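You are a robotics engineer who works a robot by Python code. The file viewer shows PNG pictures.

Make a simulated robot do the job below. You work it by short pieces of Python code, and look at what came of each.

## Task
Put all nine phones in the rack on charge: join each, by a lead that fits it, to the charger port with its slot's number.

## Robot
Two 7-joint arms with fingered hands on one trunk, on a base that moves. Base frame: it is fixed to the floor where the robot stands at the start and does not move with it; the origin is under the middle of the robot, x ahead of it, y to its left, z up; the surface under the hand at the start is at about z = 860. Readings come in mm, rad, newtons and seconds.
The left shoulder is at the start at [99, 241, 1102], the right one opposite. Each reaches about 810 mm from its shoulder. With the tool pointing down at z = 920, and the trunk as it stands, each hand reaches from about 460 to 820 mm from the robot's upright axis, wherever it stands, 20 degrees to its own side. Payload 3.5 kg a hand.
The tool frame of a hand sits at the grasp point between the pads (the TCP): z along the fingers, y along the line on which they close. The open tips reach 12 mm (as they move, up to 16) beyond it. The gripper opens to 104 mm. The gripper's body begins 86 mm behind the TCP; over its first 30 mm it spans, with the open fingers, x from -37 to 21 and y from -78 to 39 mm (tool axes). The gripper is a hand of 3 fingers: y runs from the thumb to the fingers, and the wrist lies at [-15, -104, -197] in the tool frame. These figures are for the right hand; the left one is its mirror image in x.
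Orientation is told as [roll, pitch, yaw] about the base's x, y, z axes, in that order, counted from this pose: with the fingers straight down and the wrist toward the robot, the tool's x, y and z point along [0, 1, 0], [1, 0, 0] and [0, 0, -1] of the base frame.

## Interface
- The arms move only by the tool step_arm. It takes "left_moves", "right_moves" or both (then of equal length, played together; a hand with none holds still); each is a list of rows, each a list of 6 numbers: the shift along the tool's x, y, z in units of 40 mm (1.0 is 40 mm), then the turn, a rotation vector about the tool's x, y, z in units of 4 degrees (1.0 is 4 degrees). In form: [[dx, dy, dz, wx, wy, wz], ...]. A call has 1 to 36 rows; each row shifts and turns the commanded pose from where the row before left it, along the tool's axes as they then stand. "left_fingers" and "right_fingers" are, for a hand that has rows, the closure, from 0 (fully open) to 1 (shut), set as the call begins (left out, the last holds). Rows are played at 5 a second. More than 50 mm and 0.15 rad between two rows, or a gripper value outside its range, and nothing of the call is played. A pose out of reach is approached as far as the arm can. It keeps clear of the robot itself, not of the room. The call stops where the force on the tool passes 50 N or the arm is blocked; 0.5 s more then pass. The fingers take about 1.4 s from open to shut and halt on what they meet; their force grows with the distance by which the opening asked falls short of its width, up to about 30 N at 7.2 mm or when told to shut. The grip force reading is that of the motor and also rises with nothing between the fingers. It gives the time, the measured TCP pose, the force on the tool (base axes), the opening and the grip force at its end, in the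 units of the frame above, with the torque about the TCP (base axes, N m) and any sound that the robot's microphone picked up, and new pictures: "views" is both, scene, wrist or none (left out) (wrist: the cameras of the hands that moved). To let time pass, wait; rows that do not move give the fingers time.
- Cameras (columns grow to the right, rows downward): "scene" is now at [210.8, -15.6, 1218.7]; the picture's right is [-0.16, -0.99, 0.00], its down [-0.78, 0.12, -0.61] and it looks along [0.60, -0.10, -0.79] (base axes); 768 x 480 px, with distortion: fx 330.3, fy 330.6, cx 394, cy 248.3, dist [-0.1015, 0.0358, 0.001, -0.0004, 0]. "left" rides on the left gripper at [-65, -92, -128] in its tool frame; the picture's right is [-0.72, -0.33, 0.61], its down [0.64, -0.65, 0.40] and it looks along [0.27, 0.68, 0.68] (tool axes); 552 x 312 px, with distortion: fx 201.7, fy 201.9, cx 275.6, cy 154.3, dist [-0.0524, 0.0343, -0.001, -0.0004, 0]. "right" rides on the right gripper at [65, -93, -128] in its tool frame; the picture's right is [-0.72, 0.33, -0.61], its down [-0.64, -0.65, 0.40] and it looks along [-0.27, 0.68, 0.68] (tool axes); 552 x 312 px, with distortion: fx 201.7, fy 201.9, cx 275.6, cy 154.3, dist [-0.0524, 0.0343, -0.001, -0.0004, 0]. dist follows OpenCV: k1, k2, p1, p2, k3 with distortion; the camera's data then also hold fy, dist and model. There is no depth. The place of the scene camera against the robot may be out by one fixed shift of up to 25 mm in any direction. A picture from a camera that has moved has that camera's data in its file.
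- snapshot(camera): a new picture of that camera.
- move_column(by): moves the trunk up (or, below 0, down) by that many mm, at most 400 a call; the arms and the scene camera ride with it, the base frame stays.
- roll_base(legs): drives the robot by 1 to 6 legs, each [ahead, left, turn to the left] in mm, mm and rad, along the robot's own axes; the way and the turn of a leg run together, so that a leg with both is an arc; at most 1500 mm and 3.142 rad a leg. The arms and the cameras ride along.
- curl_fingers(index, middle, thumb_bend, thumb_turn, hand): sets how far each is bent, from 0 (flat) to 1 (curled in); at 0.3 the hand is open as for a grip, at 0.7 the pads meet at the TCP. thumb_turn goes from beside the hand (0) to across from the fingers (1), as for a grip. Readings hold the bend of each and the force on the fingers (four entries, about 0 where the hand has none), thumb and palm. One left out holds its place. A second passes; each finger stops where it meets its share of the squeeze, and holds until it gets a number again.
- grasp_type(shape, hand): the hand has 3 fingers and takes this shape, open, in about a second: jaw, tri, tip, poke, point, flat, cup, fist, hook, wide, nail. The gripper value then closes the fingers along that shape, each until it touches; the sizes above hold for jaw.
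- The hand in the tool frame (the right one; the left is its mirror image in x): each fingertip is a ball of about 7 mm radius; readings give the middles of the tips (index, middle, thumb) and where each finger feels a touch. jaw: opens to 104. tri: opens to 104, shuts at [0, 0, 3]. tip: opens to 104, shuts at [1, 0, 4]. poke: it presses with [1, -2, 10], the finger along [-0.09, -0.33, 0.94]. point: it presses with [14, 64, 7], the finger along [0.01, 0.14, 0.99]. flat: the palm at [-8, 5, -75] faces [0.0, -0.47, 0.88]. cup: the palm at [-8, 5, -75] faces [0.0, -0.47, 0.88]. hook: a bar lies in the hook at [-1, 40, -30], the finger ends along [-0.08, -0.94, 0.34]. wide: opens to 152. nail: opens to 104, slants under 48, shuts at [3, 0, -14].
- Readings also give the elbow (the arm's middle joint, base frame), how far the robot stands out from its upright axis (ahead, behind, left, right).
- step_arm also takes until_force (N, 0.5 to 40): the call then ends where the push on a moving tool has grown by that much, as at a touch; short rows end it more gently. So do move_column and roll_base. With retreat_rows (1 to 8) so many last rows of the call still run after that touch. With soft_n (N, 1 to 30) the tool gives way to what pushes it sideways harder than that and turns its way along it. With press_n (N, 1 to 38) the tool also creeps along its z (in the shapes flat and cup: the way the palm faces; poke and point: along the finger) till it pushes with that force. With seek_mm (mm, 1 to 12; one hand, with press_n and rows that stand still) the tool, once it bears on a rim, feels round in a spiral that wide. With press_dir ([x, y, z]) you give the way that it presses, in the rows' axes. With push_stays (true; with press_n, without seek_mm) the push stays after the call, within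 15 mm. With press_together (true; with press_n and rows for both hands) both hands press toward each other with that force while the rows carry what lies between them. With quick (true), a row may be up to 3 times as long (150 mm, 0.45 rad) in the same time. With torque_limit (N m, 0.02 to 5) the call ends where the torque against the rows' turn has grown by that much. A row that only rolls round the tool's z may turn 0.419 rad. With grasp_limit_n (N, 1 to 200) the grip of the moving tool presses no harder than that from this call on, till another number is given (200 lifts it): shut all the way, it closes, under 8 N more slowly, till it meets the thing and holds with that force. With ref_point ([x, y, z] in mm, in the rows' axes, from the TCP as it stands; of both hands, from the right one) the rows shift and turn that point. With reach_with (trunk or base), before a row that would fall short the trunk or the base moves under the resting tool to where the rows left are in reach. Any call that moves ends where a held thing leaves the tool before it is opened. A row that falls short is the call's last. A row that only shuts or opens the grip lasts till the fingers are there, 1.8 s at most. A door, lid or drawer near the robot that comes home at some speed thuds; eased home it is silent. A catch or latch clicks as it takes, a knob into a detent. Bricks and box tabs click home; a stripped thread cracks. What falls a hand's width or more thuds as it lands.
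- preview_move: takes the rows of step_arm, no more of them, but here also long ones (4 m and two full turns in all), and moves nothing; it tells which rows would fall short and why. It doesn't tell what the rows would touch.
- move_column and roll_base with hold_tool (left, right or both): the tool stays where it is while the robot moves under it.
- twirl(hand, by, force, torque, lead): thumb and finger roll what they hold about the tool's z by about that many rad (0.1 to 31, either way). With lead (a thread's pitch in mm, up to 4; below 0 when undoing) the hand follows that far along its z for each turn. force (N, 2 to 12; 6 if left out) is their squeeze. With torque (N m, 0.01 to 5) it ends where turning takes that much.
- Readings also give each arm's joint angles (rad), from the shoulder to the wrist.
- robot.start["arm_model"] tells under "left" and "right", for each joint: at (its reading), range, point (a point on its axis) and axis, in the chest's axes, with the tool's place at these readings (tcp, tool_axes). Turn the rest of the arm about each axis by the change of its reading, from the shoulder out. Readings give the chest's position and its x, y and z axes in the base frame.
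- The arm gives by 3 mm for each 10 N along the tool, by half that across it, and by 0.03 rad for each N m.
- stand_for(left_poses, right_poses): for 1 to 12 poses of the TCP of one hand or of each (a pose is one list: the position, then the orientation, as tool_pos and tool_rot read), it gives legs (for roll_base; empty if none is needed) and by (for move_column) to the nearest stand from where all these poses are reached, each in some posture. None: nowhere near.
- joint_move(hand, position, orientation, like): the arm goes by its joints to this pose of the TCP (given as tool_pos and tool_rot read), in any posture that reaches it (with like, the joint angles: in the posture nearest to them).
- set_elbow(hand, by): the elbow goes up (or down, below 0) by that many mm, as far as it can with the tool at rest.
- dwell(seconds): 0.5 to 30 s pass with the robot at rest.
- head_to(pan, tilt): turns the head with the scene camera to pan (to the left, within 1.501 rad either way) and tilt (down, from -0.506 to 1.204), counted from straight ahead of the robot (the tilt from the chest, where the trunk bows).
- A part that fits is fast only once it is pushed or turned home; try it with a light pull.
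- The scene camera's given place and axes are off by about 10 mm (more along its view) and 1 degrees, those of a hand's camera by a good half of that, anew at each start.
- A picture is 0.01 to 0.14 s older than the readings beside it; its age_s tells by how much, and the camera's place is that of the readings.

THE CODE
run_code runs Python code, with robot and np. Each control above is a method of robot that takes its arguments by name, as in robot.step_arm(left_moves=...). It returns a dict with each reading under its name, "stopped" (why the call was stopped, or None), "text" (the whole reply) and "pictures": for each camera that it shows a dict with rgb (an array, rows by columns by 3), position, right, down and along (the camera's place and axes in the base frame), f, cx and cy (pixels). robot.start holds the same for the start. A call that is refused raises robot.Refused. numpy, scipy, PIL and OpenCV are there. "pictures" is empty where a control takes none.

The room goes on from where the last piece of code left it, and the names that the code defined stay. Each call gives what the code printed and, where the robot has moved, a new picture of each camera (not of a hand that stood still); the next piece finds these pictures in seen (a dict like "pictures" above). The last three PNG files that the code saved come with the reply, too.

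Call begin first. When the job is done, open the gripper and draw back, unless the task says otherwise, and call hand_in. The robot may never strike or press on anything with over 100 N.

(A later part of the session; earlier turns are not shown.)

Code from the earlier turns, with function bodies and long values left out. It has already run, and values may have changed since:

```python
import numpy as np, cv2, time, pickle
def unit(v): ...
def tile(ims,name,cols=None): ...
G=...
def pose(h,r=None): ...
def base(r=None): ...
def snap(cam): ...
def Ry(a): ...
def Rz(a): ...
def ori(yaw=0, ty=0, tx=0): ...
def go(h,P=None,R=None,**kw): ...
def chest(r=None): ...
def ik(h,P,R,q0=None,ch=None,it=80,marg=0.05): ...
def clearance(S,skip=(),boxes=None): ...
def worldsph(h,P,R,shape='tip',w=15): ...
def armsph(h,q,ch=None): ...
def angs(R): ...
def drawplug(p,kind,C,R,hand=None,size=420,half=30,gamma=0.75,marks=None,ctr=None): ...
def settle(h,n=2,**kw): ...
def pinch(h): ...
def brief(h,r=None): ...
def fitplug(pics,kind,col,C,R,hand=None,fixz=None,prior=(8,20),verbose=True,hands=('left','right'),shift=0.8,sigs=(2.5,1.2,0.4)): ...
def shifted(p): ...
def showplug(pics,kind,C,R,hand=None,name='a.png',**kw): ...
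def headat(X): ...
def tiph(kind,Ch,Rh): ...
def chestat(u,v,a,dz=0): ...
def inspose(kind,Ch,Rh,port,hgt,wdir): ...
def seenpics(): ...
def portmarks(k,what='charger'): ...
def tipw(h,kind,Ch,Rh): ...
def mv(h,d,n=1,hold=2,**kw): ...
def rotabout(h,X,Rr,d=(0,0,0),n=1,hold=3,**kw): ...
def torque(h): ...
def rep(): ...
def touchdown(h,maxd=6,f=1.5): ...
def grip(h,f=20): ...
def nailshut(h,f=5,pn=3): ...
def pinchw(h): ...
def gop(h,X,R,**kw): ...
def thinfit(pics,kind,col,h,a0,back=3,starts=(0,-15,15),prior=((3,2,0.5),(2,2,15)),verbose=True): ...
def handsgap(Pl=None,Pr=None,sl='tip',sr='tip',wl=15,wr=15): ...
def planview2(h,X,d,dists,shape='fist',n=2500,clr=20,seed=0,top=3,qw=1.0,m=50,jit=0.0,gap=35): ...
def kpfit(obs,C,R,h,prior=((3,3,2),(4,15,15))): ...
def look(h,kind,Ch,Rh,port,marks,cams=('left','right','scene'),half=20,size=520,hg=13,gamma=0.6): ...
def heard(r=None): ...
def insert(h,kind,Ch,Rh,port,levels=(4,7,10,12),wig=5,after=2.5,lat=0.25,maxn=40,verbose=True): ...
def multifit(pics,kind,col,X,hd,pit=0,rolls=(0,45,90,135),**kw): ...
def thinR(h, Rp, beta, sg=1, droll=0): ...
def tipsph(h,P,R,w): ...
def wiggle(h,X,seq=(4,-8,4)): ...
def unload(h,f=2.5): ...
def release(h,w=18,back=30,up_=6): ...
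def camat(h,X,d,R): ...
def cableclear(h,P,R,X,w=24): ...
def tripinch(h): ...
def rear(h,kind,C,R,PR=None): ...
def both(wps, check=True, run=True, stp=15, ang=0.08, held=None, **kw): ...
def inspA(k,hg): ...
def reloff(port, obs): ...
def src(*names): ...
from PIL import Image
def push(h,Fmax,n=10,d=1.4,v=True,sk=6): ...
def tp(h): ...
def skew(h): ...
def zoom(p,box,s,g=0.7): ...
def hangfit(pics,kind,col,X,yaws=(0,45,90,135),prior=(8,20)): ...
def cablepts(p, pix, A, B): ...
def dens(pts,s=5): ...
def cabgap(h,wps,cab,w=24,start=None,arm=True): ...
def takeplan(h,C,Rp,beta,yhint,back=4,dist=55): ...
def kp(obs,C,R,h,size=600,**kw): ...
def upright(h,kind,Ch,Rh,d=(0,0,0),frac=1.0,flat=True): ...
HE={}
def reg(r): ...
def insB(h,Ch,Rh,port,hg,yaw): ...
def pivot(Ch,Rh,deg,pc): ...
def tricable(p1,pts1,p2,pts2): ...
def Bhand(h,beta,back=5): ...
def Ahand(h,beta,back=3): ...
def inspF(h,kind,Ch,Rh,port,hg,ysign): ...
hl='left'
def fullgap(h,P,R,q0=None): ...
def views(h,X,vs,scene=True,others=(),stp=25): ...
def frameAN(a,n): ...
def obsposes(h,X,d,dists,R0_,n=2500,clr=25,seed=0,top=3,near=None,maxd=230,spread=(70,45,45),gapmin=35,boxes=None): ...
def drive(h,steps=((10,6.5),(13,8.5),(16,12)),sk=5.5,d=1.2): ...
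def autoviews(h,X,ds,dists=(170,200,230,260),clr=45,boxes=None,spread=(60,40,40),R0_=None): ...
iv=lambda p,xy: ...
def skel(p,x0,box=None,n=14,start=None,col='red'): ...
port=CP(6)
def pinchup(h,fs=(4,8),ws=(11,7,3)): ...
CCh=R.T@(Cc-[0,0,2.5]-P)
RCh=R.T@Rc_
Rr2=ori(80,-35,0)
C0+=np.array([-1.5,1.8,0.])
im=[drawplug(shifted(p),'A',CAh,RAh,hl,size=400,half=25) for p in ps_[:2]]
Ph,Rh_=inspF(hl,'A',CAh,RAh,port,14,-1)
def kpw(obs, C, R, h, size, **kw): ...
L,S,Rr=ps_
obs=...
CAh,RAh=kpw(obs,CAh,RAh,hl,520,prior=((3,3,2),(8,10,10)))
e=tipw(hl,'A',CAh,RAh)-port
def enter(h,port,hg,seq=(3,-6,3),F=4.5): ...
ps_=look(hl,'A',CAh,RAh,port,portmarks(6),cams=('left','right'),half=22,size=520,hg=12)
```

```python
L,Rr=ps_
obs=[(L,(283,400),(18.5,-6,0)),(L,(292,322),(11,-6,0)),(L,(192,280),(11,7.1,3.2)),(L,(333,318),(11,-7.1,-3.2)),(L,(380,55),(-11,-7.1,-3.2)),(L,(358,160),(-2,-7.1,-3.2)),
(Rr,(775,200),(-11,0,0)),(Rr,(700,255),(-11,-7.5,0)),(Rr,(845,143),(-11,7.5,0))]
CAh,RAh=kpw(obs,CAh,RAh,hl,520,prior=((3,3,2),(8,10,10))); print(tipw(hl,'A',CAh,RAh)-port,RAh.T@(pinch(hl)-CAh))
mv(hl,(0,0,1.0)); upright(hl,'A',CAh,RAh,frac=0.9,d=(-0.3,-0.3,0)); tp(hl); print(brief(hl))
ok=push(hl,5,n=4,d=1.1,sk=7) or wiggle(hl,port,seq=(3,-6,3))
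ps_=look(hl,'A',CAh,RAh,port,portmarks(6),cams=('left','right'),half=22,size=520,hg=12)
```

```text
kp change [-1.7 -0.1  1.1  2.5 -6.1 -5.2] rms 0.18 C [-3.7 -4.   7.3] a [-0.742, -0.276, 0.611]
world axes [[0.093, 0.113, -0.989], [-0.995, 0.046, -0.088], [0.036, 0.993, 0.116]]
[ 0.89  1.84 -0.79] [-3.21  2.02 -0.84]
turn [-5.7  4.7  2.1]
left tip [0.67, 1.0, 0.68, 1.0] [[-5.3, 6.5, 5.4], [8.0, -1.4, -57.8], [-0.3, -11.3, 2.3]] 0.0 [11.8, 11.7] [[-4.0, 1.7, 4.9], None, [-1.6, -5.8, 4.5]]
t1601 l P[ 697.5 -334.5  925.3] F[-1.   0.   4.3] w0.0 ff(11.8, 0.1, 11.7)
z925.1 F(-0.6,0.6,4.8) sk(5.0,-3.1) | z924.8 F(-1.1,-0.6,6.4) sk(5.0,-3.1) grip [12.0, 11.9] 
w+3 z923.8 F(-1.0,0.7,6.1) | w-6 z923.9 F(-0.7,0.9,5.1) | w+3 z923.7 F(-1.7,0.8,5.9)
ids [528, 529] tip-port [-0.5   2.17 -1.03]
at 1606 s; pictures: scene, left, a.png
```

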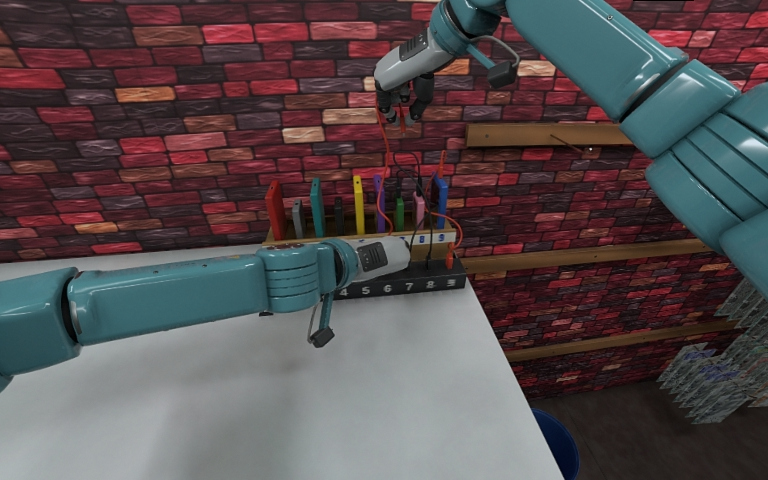

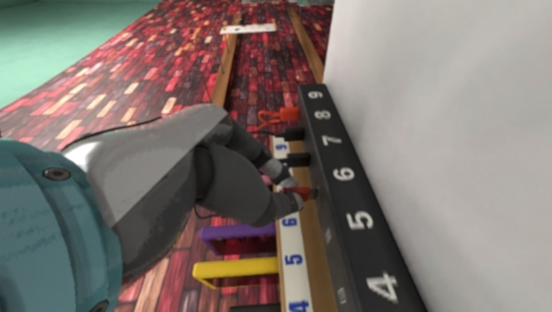

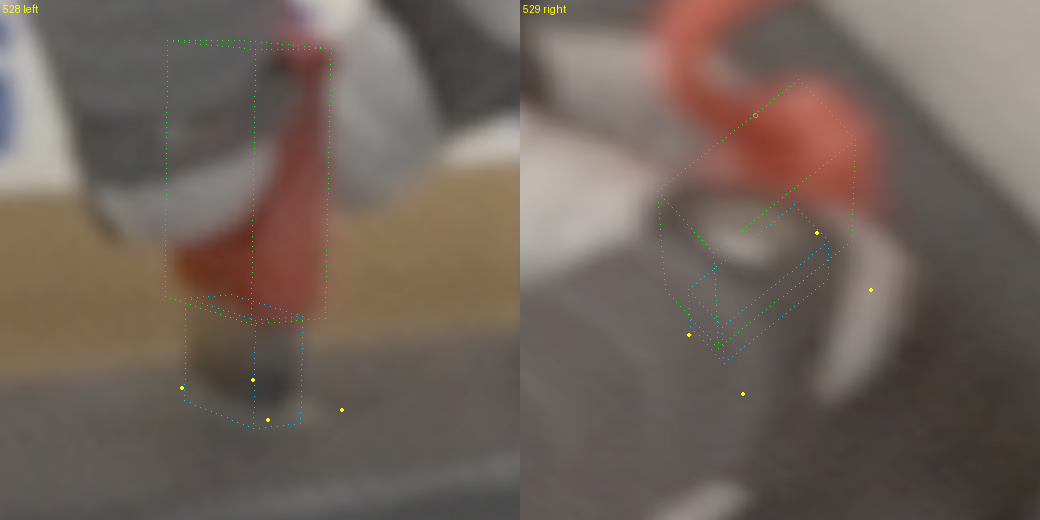

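```python
mv(hl,(0,0,7),n=4); tp(hl); print(brief(hl))
ps_=look(hl,'A',CAh,RAh,port,portmarks(6),cams=('left','right'),half=22,size=600,hg=12)
```

```text
left tip [0.67, 1.0, 0.68, 1.0] [[-5.3, 6.5, 5.4], [8.0, -1.4, -57.8], [-2.7, -10.2, 3.4]] 0.0 [11.8, 11.7] [[-4.4, 1.2, 4.7], None, [-2.7, -6.7, 3.0]]
t1607 l P[ 697.1 -334.9  928.3] F[-0.2 -0.4 -0.1] w0.0 ff(11.8, 0.0, 11.7)
ids [530, 531] tip-port [0.39 1.88 3.56]
at 1607 s; pictures: scene, left, a.png
```

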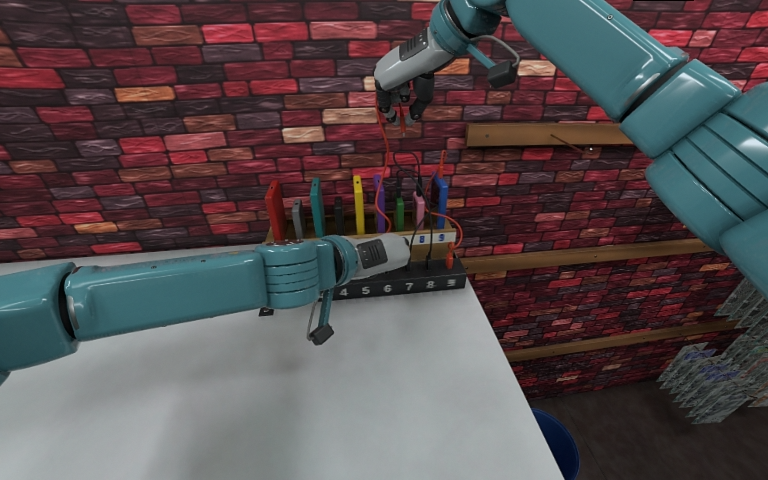

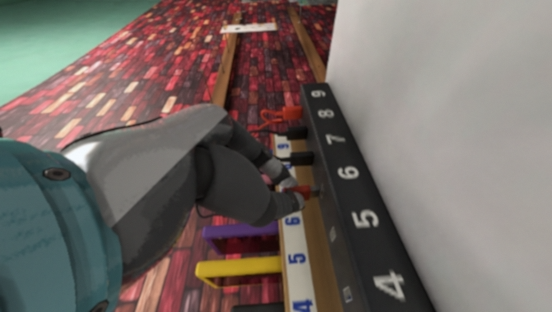

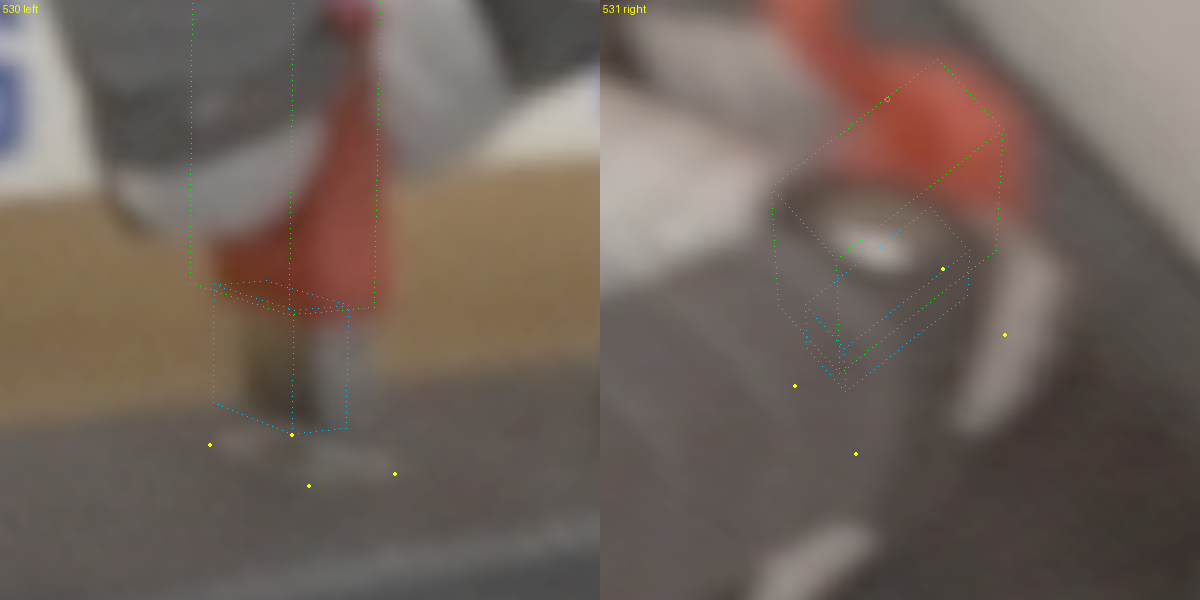

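```python
P0,R0c=pose(hl); X=pinchw(hl)
rotabout(hl,X,np.eye(3),d=(-25,10,45),n=4,hold=0); X=pinchw(hl); rotabout(hl,X,Rz(28)@Ry(10),n=7); headat(X)
ps_=[snap('scene'),snap('left'),snap('right')]; G.shift={}; showplug(ps_,'A',CAh,RAh,hl,size=560,half=24,gamma=0.6)
```

```text
at 1612 s; pictures: scene, left, a.png
```

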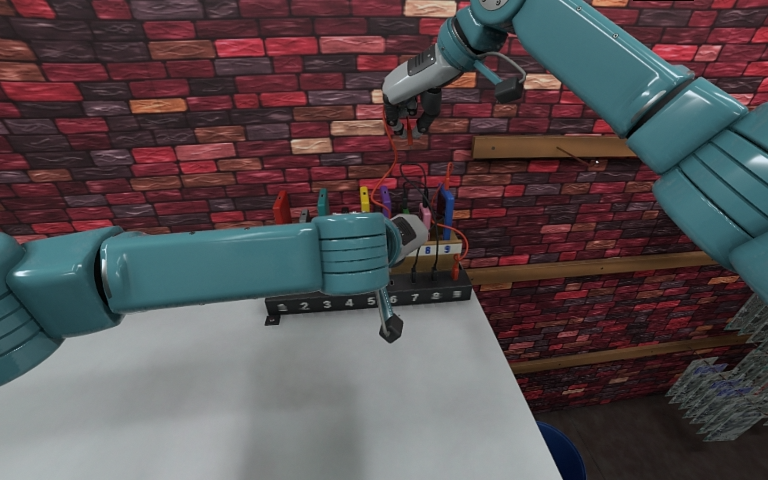

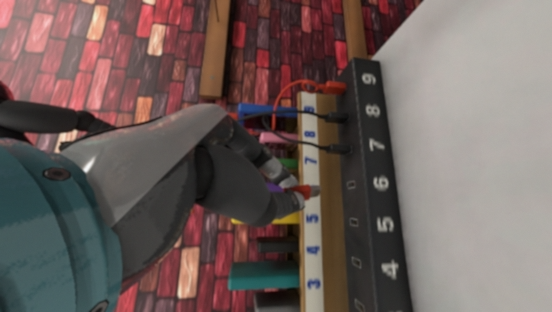

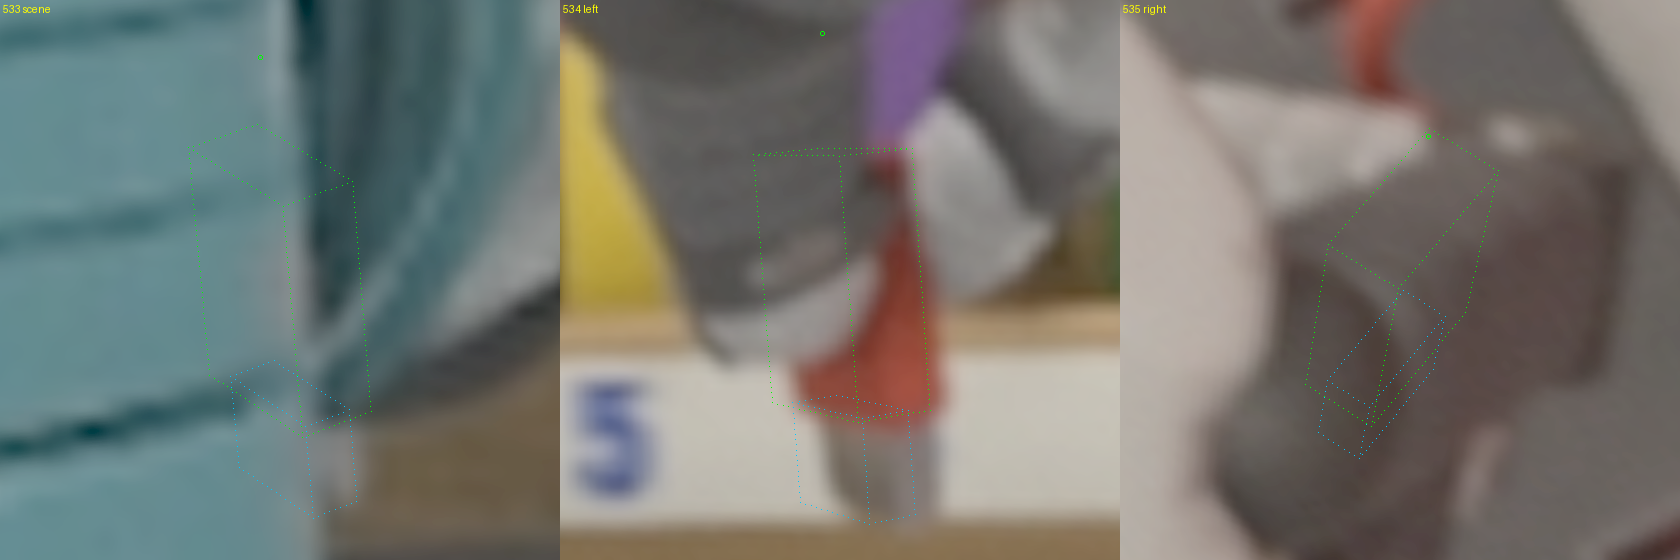

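```python
import inspect
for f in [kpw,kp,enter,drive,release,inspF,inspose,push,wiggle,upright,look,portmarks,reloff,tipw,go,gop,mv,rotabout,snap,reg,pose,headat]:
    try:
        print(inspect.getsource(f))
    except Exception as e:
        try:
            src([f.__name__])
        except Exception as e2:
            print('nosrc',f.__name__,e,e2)
```

```text
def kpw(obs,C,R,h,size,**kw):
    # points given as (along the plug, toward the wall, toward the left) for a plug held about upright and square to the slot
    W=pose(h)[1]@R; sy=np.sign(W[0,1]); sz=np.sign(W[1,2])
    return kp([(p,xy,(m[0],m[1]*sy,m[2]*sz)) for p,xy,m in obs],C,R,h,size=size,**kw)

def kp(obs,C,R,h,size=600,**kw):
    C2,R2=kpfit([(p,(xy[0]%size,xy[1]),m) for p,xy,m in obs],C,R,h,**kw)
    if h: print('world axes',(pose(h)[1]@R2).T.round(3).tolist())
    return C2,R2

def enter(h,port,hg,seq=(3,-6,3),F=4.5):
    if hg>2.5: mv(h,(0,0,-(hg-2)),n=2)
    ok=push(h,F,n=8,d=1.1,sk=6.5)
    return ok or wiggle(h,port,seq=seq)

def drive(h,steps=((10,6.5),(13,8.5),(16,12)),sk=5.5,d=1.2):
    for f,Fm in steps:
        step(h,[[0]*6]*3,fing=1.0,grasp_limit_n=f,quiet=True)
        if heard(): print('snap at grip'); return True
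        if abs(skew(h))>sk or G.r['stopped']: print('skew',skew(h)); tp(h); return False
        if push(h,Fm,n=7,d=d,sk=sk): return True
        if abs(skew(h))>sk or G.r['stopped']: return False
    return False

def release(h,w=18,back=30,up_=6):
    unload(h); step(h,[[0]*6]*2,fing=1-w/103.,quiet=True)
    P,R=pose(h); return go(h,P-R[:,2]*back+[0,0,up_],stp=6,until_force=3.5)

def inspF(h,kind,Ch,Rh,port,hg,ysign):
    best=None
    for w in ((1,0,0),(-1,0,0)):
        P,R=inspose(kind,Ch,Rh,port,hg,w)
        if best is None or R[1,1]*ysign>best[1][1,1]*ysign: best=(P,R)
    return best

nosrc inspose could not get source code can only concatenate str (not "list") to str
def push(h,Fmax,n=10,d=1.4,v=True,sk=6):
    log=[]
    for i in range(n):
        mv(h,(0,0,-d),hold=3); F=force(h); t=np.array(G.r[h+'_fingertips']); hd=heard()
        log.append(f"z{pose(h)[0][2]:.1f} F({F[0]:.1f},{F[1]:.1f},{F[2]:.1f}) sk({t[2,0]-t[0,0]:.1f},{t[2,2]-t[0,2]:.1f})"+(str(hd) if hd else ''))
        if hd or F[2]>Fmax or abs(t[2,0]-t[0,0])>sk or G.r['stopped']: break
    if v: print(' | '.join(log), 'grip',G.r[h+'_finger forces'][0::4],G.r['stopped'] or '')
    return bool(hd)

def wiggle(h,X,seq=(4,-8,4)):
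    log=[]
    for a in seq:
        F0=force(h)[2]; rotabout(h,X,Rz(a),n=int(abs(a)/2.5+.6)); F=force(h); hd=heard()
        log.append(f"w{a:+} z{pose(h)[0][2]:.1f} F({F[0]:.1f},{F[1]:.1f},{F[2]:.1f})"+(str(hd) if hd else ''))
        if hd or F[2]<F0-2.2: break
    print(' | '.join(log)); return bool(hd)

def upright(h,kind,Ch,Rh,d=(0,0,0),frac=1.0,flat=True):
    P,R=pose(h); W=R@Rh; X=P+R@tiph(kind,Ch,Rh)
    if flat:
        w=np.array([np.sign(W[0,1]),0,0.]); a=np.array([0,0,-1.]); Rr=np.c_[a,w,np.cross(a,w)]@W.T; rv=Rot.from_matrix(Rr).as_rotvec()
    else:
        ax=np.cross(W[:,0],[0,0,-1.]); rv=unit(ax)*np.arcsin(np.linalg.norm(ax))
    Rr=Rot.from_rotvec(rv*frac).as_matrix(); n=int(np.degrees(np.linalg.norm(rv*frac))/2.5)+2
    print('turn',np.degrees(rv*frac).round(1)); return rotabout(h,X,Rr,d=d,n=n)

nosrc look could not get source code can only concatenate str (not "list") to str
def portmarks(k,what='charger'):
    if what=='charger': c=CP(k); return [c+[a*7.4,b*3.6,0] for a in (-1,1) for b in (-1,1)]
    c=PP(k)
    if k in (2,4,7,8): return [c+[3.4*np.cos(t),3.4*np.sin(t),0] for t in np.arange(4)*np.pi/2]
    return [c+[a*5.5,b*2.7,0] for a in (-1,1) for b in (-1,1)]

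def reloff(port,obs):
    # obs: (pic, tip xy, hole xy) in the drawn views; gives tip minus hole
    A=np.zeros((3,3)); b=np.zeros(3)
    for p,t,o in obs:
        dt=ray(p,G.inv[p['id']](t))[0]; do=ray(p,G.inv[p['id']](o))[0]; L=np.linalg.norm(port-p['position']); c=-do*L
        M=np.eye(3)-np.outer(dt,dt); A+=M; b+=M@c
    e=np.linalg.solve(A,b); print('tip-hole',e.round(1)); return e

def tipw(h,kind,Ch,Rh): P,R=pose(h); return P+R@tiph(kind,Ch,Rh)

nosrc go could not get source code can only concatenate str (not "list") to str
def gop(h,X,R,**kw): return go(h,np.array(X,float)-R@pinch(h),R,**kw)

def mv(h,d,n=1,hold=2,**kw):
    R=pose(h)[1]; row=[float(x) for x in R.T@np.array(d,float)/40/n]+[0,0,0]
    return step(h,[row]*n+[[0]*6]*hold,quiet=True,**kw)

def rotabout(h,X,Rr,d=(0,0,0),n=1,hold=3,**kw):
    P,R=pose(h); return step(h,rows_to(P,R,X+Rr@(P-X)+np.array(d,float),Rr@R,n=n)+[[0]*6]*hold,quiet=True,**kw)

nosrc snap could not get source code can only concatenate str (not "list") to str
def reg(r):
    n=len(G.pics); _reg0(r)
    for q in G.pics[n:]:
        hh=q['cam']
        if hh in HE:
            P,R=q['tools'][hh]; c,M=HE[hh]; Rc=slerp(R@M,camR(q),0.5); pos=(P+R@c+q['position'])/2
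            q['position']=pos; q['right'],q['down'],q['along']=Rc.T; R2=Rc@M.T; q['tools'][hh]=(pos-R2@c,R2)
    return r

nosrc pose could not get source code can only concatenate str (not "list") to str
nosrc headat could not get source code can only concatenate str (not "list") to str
at 1612 s; pictures: none, as the robot has not moved
```

```python
import glob,re
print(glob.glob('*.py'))
tot=''
for f in sorted(glob.glob('lib*.py')): tot+=open(f).read()+'\n'
print(len(tot))
print(tot[:15000])
```

```text
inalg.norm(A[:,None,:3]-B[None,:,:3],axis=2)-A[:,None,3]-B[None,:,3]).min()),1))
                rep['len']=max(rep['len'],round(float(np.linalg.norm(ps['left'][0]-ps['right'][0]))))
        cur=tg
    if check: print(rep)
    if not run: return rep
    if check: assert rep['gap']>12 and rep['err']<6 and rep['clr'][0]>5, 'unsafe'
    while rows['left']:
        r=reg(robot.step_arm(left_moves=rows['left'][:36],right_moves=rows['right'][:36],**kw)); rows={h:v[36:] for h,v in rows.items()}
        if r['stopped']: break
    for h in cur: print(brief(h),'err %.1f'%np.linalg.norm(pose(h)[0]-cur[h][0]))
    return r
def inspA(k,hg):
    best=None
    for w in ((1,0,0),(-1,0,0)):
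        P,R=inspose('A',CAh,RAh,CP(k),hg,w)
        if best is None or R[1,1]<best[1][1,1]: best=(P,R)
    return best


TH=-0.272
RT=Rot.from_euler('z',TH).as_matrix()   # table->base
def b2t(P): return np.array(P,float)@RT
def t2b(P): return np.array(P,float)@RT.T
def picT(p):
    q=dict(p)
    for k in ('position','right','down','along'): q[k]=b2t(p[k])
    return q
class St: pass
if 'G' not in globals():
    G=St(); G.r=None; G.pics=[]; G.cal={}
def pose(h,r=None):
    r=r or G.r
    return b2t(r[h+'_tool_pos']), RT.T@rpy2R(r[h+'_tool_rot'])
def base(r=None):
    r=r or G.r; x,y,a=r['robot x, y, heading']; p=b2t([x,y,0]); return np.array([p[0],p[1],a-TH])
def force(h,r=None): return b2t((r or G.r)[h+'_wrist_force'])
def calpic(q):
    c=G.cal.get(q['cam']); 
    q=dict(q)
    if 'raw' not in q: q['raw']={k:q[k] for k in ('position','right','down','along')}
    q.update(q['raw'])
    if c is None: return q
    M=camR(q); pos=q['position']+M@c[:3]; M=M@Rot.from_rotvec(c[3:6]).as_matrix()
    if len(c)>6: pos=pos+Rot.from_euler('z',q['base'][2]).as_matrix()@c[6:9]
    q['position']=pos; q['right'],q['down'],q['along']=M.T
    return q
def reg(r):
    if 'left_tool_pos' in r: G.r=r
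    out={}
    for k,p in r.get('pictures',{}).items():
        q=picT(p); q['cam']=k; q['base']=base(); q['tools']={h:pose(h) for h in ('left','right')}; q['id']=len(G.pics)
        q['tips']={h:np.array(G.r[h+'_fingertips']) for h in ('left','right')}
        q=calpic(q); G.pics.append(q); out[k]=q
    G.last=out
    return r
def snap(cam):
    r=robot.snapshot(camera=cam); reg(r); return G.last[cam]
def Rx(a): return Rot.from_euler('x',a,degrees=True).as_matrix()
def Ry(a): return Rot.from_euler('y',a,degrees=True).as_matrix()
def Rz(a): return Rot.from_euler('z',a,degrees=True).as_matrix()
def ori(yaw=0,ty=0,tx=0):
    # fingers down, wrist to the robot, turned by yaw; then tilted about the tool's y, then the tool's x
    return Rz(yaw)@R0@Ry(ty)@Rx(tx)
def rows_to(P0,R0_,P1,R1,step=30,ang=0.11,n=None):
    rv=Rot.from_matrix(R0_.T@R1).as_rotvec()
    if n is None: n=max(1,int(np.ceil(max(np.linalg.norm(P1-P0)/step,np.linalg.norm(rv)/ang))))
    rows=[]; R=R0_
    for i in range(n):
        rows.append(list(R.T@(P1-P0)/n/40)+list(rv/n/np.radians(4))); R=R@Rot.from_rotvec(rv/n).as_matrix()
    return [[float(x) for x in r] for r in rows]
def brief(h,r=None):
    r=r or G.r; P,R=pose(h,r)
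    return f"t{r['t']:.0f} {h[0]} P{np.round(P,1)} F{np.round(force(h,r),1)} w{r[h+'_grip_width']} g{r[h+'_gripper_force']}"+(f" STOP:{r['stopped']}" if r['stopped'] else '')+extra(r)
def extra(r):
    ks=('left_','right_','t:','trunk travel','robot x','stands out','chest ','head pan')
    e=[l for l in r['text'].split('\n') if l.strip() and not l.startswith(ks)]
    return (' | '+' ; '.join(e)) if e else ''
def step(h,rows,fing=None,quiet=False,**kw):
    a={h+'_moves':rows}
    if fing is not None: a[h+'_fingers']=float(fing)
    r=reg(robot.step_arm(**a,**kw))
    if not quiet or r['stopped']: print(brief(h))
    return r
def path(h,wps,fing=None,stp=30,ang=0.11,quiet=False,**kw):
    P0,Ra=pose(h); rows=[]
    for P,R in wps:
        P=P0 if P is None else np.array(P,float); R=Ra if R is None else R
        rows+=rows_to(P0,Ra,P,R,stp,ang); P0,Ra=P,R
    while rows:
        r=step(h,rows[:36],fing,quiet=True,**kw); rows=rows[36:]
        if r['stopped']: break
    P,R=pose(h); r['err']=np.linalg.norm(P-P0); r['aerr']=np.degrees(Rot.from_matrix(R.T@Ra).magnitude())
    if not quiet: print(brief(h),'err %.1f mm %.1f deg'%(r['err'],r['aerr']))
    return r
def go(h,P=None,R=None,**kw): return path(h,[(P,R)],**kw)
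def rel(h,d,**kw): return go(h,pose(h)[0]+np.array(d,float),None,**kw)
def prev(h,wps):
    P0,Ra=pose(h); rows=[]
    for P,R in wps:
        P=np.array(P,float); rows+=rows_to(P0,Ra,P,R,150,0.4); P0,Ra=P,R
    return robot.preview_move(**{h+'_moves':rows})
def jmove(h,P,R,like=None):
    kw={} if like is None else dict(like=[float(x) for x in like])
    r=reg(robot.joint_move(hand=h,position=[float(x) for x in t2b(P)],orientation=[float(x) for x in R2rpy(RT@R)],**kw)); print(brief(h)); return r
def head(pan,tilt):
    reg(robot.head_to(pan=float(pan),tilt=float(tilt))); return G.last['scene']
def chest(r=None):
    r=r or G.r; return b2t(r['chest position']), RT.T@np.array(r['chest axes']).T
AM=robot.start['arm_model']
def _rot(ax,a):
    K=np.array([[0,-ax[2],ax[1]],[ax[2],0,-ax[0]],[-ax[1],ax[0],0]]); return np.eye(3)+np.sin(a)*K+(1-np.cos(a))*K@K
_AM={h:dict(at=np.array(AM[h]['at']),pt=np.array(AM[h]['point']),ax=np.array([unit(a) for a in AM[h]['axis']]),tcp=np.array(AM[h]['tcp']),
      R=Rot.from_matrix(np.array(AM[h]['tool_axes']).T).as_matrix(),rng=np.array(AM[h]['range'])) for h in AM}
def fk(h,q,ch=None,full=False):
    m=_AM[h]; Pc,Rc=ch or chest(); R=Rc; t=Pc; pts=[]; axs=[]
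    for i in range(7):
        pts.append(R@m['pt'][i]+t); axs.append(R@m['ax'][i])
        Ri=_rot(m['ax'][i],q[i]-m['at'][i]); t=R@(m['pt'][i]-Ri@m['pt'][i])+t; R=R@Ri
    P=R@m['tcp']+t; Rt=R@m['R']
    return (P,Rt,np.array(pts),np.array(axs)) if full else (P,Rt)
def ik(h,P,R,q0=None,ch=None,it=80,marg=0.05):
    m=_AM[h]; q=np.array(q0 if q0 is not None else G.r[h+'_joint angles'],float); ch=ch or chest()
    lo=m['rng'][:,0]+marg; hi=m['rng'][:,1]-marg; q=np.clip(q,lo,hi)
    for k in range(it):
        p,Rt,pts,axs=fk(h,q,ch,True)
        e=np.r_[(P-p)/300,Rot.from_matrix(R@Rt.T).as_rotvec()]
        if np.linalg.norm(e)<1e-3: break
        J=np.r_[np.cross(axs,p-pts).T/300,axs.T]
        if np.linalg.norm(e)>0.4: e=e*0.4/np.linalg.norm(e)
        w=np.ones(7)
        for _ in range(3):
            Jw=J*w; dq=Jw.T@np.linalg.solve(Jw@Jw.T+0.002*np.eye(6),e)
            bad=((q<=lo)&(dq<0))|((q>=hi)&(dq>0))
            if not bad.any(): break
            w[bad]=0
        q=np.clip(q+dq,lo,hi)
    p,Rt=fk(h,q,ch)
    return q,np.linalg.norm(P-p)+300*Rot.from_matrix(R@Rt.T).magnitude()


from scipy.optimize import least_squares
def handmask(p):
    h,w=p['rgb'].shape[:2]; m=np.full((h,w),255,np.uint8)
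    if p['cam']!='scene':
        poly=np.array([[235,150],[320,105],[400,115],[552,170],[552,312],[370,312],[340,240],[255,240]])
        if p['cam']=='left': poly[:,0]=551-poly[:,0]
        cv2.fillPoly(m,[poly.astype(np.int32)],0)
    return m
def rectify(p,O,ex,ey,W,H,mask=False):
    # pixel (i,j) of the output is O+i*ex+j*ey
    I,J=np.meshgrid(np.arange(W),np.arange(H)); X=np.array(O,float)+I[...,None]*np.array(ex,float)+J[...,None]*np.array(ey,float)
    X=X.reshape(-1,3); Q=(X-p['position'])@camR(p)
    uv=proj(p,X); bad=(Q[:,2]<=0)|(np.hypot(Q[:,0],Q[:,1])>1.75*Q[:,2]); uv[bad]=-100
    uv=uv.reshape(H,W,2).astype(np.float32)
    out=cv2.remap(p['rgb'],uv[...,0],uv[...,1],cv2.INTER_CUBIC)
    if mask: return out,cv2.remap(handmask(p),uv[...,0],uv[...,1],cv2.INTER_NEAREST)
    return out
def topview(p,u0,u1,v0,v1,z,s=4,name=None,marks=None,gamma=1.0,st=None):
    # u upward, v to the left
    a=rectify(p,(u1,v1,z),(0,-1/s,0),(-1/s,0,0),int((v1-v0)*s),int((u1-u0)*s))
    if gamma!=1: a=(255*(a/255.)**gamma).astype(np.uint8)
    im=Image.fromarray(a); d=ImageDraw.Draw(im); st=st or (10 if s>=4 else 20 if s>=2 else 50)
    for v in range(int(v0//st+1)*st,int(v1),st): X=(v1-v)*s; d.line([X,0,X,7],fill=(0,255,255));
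at 1612 s; pictures: none, as the robot has not moved
```

```python
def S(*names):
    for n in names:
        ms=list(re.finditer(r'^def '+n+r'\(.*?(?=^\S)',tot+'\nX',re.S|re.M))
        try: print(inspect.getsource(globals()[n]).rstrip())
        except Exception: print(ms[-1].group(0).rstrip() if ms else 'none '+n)
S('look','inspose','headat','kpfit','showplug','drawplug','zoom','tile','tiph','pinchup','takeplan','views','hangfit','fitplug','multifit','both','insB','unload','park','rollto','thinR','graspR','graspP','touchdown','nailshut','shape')
```

```text
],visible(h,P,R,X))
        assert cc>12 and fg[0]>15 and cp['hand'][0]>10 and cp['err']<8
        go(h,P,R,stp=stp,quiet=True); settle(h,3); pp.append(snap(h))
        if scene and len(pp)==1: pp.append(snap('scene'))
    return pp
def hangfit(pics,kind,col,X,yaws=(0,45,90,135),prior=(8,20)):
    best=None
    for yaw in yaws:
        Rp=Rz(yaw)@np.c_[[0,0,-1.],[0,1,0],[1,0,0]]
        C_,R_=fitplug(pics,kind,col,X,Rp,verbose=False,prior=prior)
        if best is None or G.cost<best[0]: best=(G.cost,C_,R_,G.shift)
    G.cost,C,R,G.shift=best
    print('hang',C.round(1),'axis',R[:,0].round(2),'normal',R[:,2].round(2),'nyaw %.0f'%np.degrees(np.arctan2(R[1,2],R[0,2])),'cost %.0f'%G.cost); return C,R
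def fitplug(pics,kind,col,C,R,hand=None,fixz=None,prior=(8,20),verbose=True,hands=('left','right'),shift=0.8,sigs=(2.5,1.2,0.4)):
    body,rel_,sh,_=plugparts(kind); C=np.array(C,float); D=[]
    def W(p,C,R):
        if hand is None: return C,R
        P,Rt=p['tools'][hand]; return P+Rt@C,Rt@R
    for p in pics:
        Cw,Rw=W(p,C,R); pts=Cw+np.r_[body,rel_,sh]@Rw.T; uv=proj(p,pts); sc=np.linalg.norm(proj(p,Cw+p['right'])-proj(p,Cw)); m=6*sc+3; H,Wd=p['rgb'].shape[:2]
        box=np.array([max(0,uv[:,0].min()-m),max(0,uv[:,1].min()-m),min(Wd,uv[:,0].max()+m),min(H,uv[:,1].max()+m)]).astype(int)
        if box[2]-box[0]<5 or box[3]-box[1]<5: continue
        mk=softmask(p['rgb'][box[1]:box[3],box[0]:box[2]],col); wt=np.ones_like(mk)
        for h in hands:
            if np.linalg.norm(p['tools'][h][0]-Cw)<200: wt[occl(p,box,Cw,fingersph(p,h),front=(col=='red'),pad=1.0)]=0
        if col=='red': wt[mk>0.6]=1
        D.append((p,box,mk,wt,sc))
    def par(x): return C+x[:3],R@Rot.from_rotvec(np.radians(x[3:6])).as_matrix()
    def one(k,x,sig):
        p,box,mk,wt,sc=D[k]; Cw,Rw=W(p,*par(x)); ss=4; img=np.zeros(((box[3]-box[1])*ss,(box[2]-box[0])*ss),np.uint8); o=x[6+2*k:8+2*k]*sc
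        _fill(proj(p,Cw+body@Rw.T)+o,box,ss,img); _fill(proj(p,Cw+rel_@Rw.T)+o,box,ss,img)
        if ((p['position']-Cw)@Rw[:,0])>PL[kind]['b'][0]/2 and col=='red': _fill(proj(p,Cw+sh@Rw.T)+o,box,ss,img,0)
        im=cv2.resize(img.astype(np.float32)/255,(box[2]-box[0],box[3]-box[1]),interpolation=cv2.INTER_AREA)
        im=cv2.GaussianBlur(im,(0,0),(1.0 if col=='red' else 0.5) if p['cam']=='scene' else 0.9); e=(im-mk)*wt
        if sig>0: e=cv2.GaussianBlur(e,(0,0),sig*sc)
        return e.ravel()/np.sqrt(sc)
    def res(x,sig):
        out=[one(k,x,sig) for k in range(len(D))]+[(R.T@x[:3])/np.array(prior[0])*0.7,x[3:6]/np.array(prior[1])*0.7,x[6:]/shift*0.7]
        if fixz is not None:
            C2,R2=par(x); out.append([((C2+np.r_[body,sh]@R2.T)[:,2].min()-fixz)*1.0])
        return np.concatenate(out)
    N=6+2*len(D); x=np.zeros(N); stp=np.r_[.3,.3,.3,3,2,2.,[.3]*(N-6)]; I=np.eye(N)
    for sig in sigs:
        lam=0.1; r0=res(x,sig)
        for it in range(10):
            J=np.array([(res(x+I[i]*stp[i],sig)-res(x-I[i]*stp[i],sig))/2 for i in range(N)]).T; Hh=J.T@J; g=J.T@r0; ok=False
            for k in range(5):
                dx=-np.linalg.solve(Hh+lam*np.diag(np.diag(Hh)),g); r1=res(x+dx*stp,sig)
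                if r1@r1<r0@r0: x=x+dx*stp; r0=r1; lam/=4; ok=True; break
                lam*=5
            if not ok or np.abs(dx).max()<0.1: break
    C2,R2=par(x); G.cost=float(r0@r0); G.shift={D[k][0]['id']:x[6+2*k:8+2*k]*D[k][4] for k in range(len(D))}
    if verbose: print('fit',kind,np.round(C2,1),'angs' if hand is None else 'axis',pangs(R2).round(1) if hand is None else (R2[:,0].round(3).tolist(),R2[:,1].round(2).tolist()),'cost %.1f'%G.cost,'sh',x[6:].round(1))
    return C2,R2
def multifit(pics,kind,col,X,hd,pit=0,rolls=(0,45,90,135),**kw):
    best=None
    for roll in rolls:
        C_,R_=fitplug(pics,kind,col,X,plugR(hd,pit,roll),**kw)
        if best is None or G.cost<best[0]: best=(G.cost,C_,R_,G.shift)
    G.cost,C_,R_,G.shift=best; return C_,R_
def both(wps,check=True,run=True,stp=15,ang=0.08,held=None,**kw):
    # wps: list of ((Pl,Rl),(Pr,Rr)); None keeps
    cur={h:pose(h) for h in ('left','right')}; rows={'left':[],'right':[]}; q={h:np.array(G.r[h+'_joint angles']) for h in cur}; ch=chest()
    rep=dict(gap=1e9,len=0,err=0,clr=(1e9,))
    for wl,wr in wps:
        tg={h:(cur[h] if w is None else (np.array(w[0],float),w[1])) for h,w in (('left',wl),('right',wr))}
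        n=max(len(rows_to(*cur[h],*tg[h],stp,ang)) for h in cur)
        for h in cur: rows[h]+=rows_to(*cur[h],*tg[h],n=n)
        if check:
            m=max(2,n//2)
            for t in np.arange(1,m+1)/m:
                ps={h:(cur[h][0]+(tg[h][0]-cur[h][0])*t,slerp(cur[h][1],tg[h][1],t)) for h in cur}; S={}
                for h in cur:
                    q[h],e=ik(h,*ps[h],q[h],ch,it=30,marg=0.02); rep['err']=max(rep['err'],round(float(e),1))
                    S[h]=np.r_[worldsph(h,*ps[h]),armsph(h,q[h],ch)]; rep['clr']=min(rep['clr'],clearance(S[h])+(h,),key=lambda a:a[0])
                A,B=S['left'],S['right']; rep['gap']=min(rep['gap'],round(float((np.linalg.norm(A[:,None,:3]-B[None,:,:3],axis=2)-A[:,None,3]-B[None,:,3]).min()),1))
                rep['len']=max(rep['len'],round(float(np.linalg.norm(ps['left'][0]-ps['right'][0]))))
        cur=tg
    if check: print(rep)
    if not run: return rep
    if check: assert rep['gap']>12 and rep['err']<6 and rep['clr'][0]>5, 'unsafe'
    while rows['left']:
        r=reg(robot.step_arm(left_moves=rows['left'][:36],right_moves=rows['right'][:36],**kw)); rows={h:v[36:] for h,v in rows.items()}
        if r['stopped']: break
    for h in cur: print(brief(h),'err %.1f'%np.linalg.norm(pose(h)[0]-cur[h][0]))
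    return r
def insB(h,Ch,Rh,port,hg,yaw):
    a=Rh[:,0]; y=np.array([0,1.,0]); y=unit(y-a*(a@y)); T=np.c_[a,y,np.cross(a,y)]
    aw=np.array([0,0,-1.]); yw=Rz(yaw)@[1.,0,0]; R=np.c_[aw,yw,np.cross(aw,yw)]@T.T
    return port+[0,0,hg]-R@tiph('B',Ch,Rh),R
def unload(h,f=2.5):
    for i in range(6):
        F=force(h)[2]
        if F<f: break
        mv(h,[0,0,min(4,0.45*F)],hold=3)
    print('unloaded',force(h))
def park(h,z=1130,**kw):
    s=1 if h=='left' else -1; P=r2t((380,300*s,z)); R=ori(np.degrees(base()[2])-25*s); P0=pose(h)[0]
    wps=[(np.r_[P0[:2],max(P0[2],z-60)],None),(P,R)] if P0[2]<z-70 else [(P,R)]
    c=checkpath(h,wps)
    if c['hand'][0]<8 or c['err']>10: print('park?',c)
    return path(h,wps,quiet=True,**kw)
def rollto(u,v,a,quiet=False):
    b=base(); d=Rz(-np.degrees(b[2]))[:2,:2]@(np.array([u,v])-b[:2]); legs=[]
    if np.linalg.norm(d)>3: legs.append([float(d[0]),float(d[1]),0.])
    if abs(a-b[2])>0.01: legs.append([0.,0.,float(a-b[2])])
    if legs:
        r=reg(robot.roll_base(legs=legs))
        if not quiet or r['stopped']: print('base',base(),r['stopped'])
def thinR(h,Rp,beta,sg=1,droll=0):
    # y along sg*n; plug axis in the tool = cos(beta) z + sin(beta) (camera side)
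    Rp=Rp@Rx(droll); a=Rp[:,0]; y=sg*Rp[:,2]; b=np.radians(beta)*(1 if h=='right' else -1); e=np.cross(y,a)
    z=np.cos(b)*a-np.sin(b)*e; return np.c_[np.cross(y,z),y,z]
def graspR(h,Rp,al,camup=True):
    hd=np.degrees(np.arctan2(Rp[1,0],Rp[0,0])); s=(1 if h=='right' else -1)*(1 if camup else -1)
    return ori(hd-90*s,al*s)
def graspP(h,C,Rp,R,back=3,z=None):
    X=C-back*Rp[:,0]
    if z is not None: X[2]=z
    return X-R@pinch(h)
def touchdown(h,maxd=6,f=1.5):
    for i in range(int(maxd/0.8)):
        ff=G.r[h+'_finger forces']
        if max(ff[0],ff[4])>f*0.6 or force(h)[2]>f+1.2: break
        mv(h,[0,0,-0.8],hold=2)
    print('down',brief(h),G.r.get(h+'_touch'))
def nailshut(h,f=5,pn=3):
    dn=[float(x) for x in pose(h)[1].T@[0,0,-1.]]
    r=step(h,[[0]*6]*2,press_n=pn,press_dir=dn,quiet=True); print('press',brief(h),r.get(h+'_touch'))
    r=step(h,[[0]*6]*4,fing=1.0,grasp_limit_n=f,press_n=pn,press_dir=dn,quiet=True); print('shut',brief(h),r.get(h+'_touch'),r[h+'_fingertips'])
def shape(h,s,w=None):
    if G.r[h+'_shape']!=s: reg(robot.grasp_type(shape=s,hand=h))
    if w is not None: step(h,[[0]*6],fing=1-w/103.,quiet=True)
at 1612 s; pictures: none, as the robot has not moved
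```

```python
h='right';hl='left'
ps=[snap(c) for c in ('scene','left','right')]
print(brief(hl),angs(pose(hl)[1])); print(brief(h),angs(pose(h)[1])); print(base()); tp(hl); tp(h)
print(CAh,RAh.round(3)); print(CCh,RCh.round(3))
for p,n in zip(ps,'abc'): Image.fromarray(p['rgb']).resize((p['rgb'].shape[1]*2,p['rgb'].shape[0]*2),Image.BICUBIC).save(n+'.png')
```

```text
t1612 l P[ 673.9 -325.4  973.4] F[-0.2 -0.2 -0.1] w0.0 ff(11.6, 0.0, 11.6) [-43.64  39.24 -18.48]
t1612 r P[ 760.8 -369.6 1141.2] F[ 0.5  0.  -0.2] w7.4 ff(9.6, 0.0, 9.7) [ 80.32 -34.78   0.28]
[  38.15 -276.      0.  ]
left tip [0.67, 1.0, 0.68, 1.0] [[-5.3, 6.5, 5.4], [8.0, -1.4, -57.8], [-2.7, -10.2, 3.4]] 0.0 [11.6, 11.6] [[-4.1, 2.9, 4.8], None, [-3.6, -6.5, 4.3]]
right tip [0.69, 1.0, 0.68, 1.0] [[0.8, 7.8, 2.9], [-8.2, -1.9, -58.4], [0.2, -8.5, 2.4]] 7.4 [9.6, 9.7] [[1.0, 4.4, 2.7], None, [1.6, -2.8, 2.2]]
[-3.71 -3.96  7.29] [[-0.74 -0.62  0.26]
 [-0.28 -0.07 -0.96]
 [ 0.61 -0.78 -0.12]]
[ 2.66 -0.35  5.71] [[ 0.6   0.8  -0.  ]
 [-0.    0.01  1.  ]
 [ 0.8  -0.6   0.01]]
at 1612 s; pictures: a.png, b.png, c.png
```

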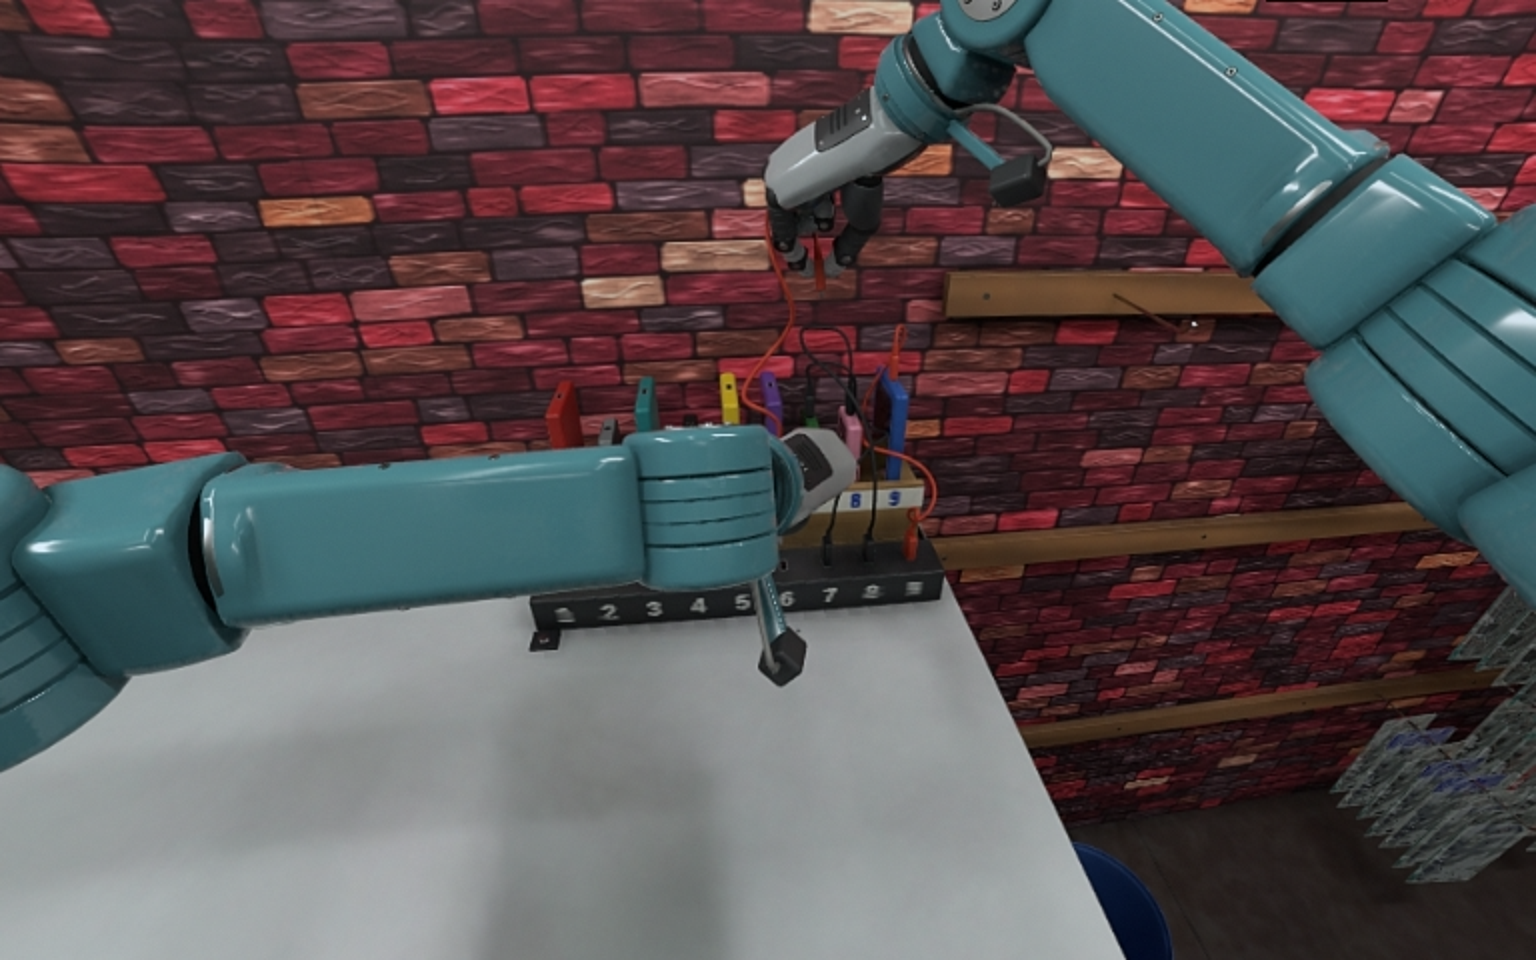

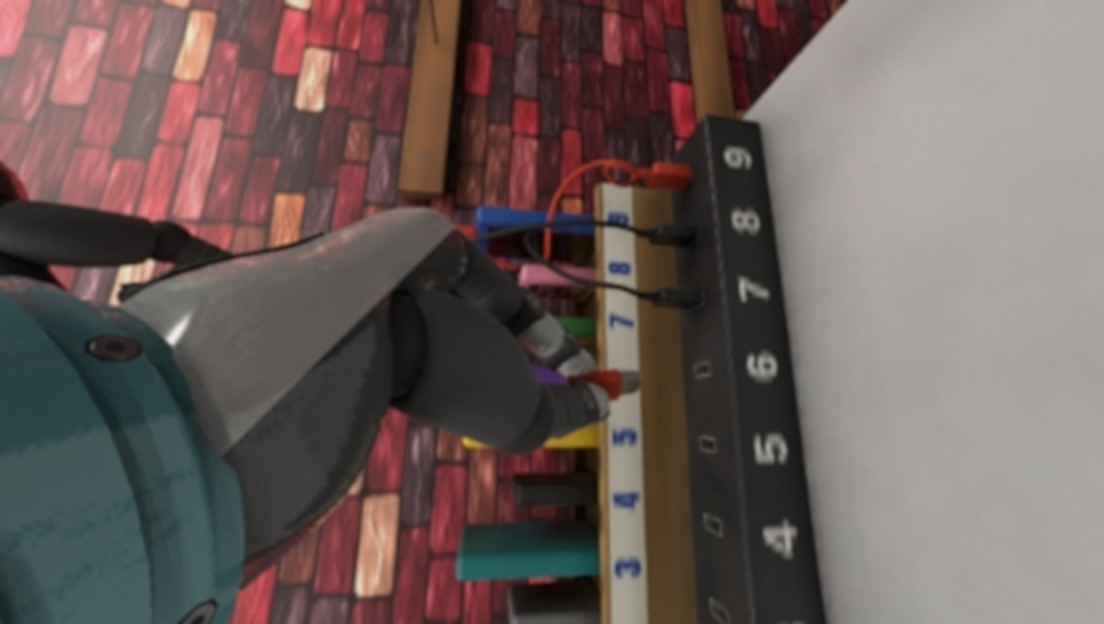

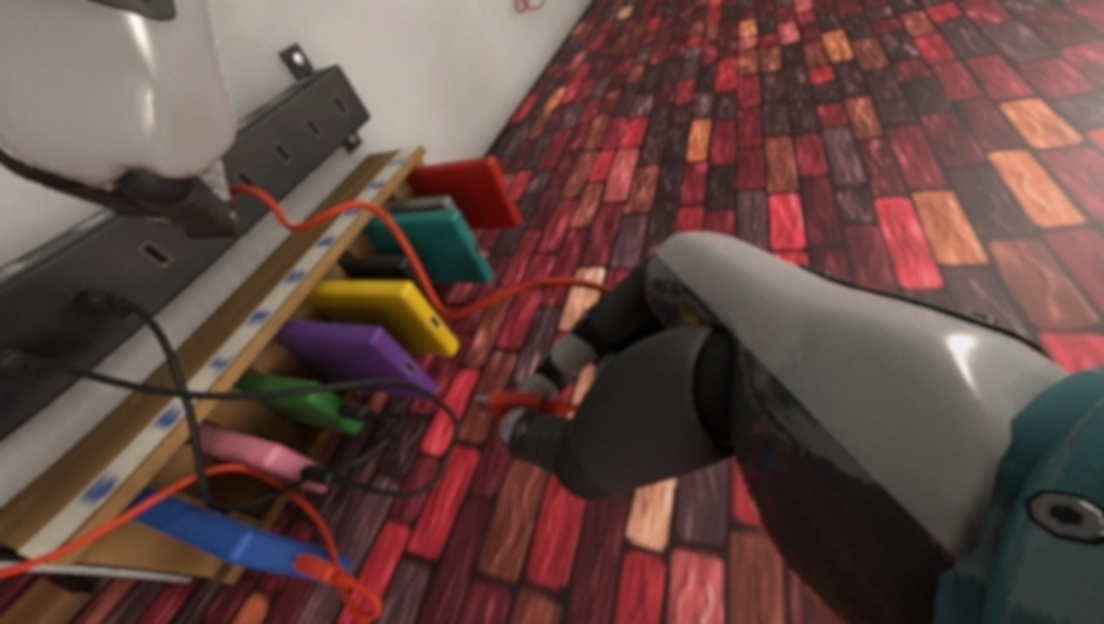

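```python
def raygap(O,X,Sph):
    d=X-O; L=np.linalg.norm(d); d=d/L; t=np.clip((Sph[:,:3]-O)@d,0,L-6); return (np.linalg.norm(O+t[:,None]*d-Sph[:,:3],axis=1)-Sph[:,3]).min()
O=ps[0]['position']; ch=chest()
for yaw in (-68,-80,-90):
  for ty in (25,35,45):
    for P in ((630,-305,1000),(640,-320,980)):
      R=ori(yaw,ty,-9); P=np.array(P,float); q,e=ik(hl,P,R); Sph=np.r_[worldsph(hl,P,R),armsph(hl,q,ch)]
      X=P+R@tiph('A',CAh,RAh); cam=P+R@HE[hl][0]
      print(yaw,ty,P,round(e,1),'gap %.0f'%raygap(O,X,Sph),'ang %.0f'%np.degrees(np.arccos(unit(X-O)@unit(X-cam))),'axis',(R@RAh[:,0]).round(2),'clr',clearance(Sph)[0].round(0))
```

```text
Traceback (most recent call last):
  File "code241", line 9, in <module>
    print(yaw,ty,P,round(e,1),'gap %.0f'%raygap(O,X,Sph),'ang %.0f'%np.degrees(np.arccos(unit(X-O)@unit(X-cam))),'axis',(R@RAh[:,0]).round(2),'clr',clearance(Sph)[0].round(0))
                                                                                                                                                    ^^^^^^^^^^^^^^^^^^^^^^^
AttributeError: 'float' object has no attribute 'round'
at 1612 s; pictures: none, as the robot has not moved
```

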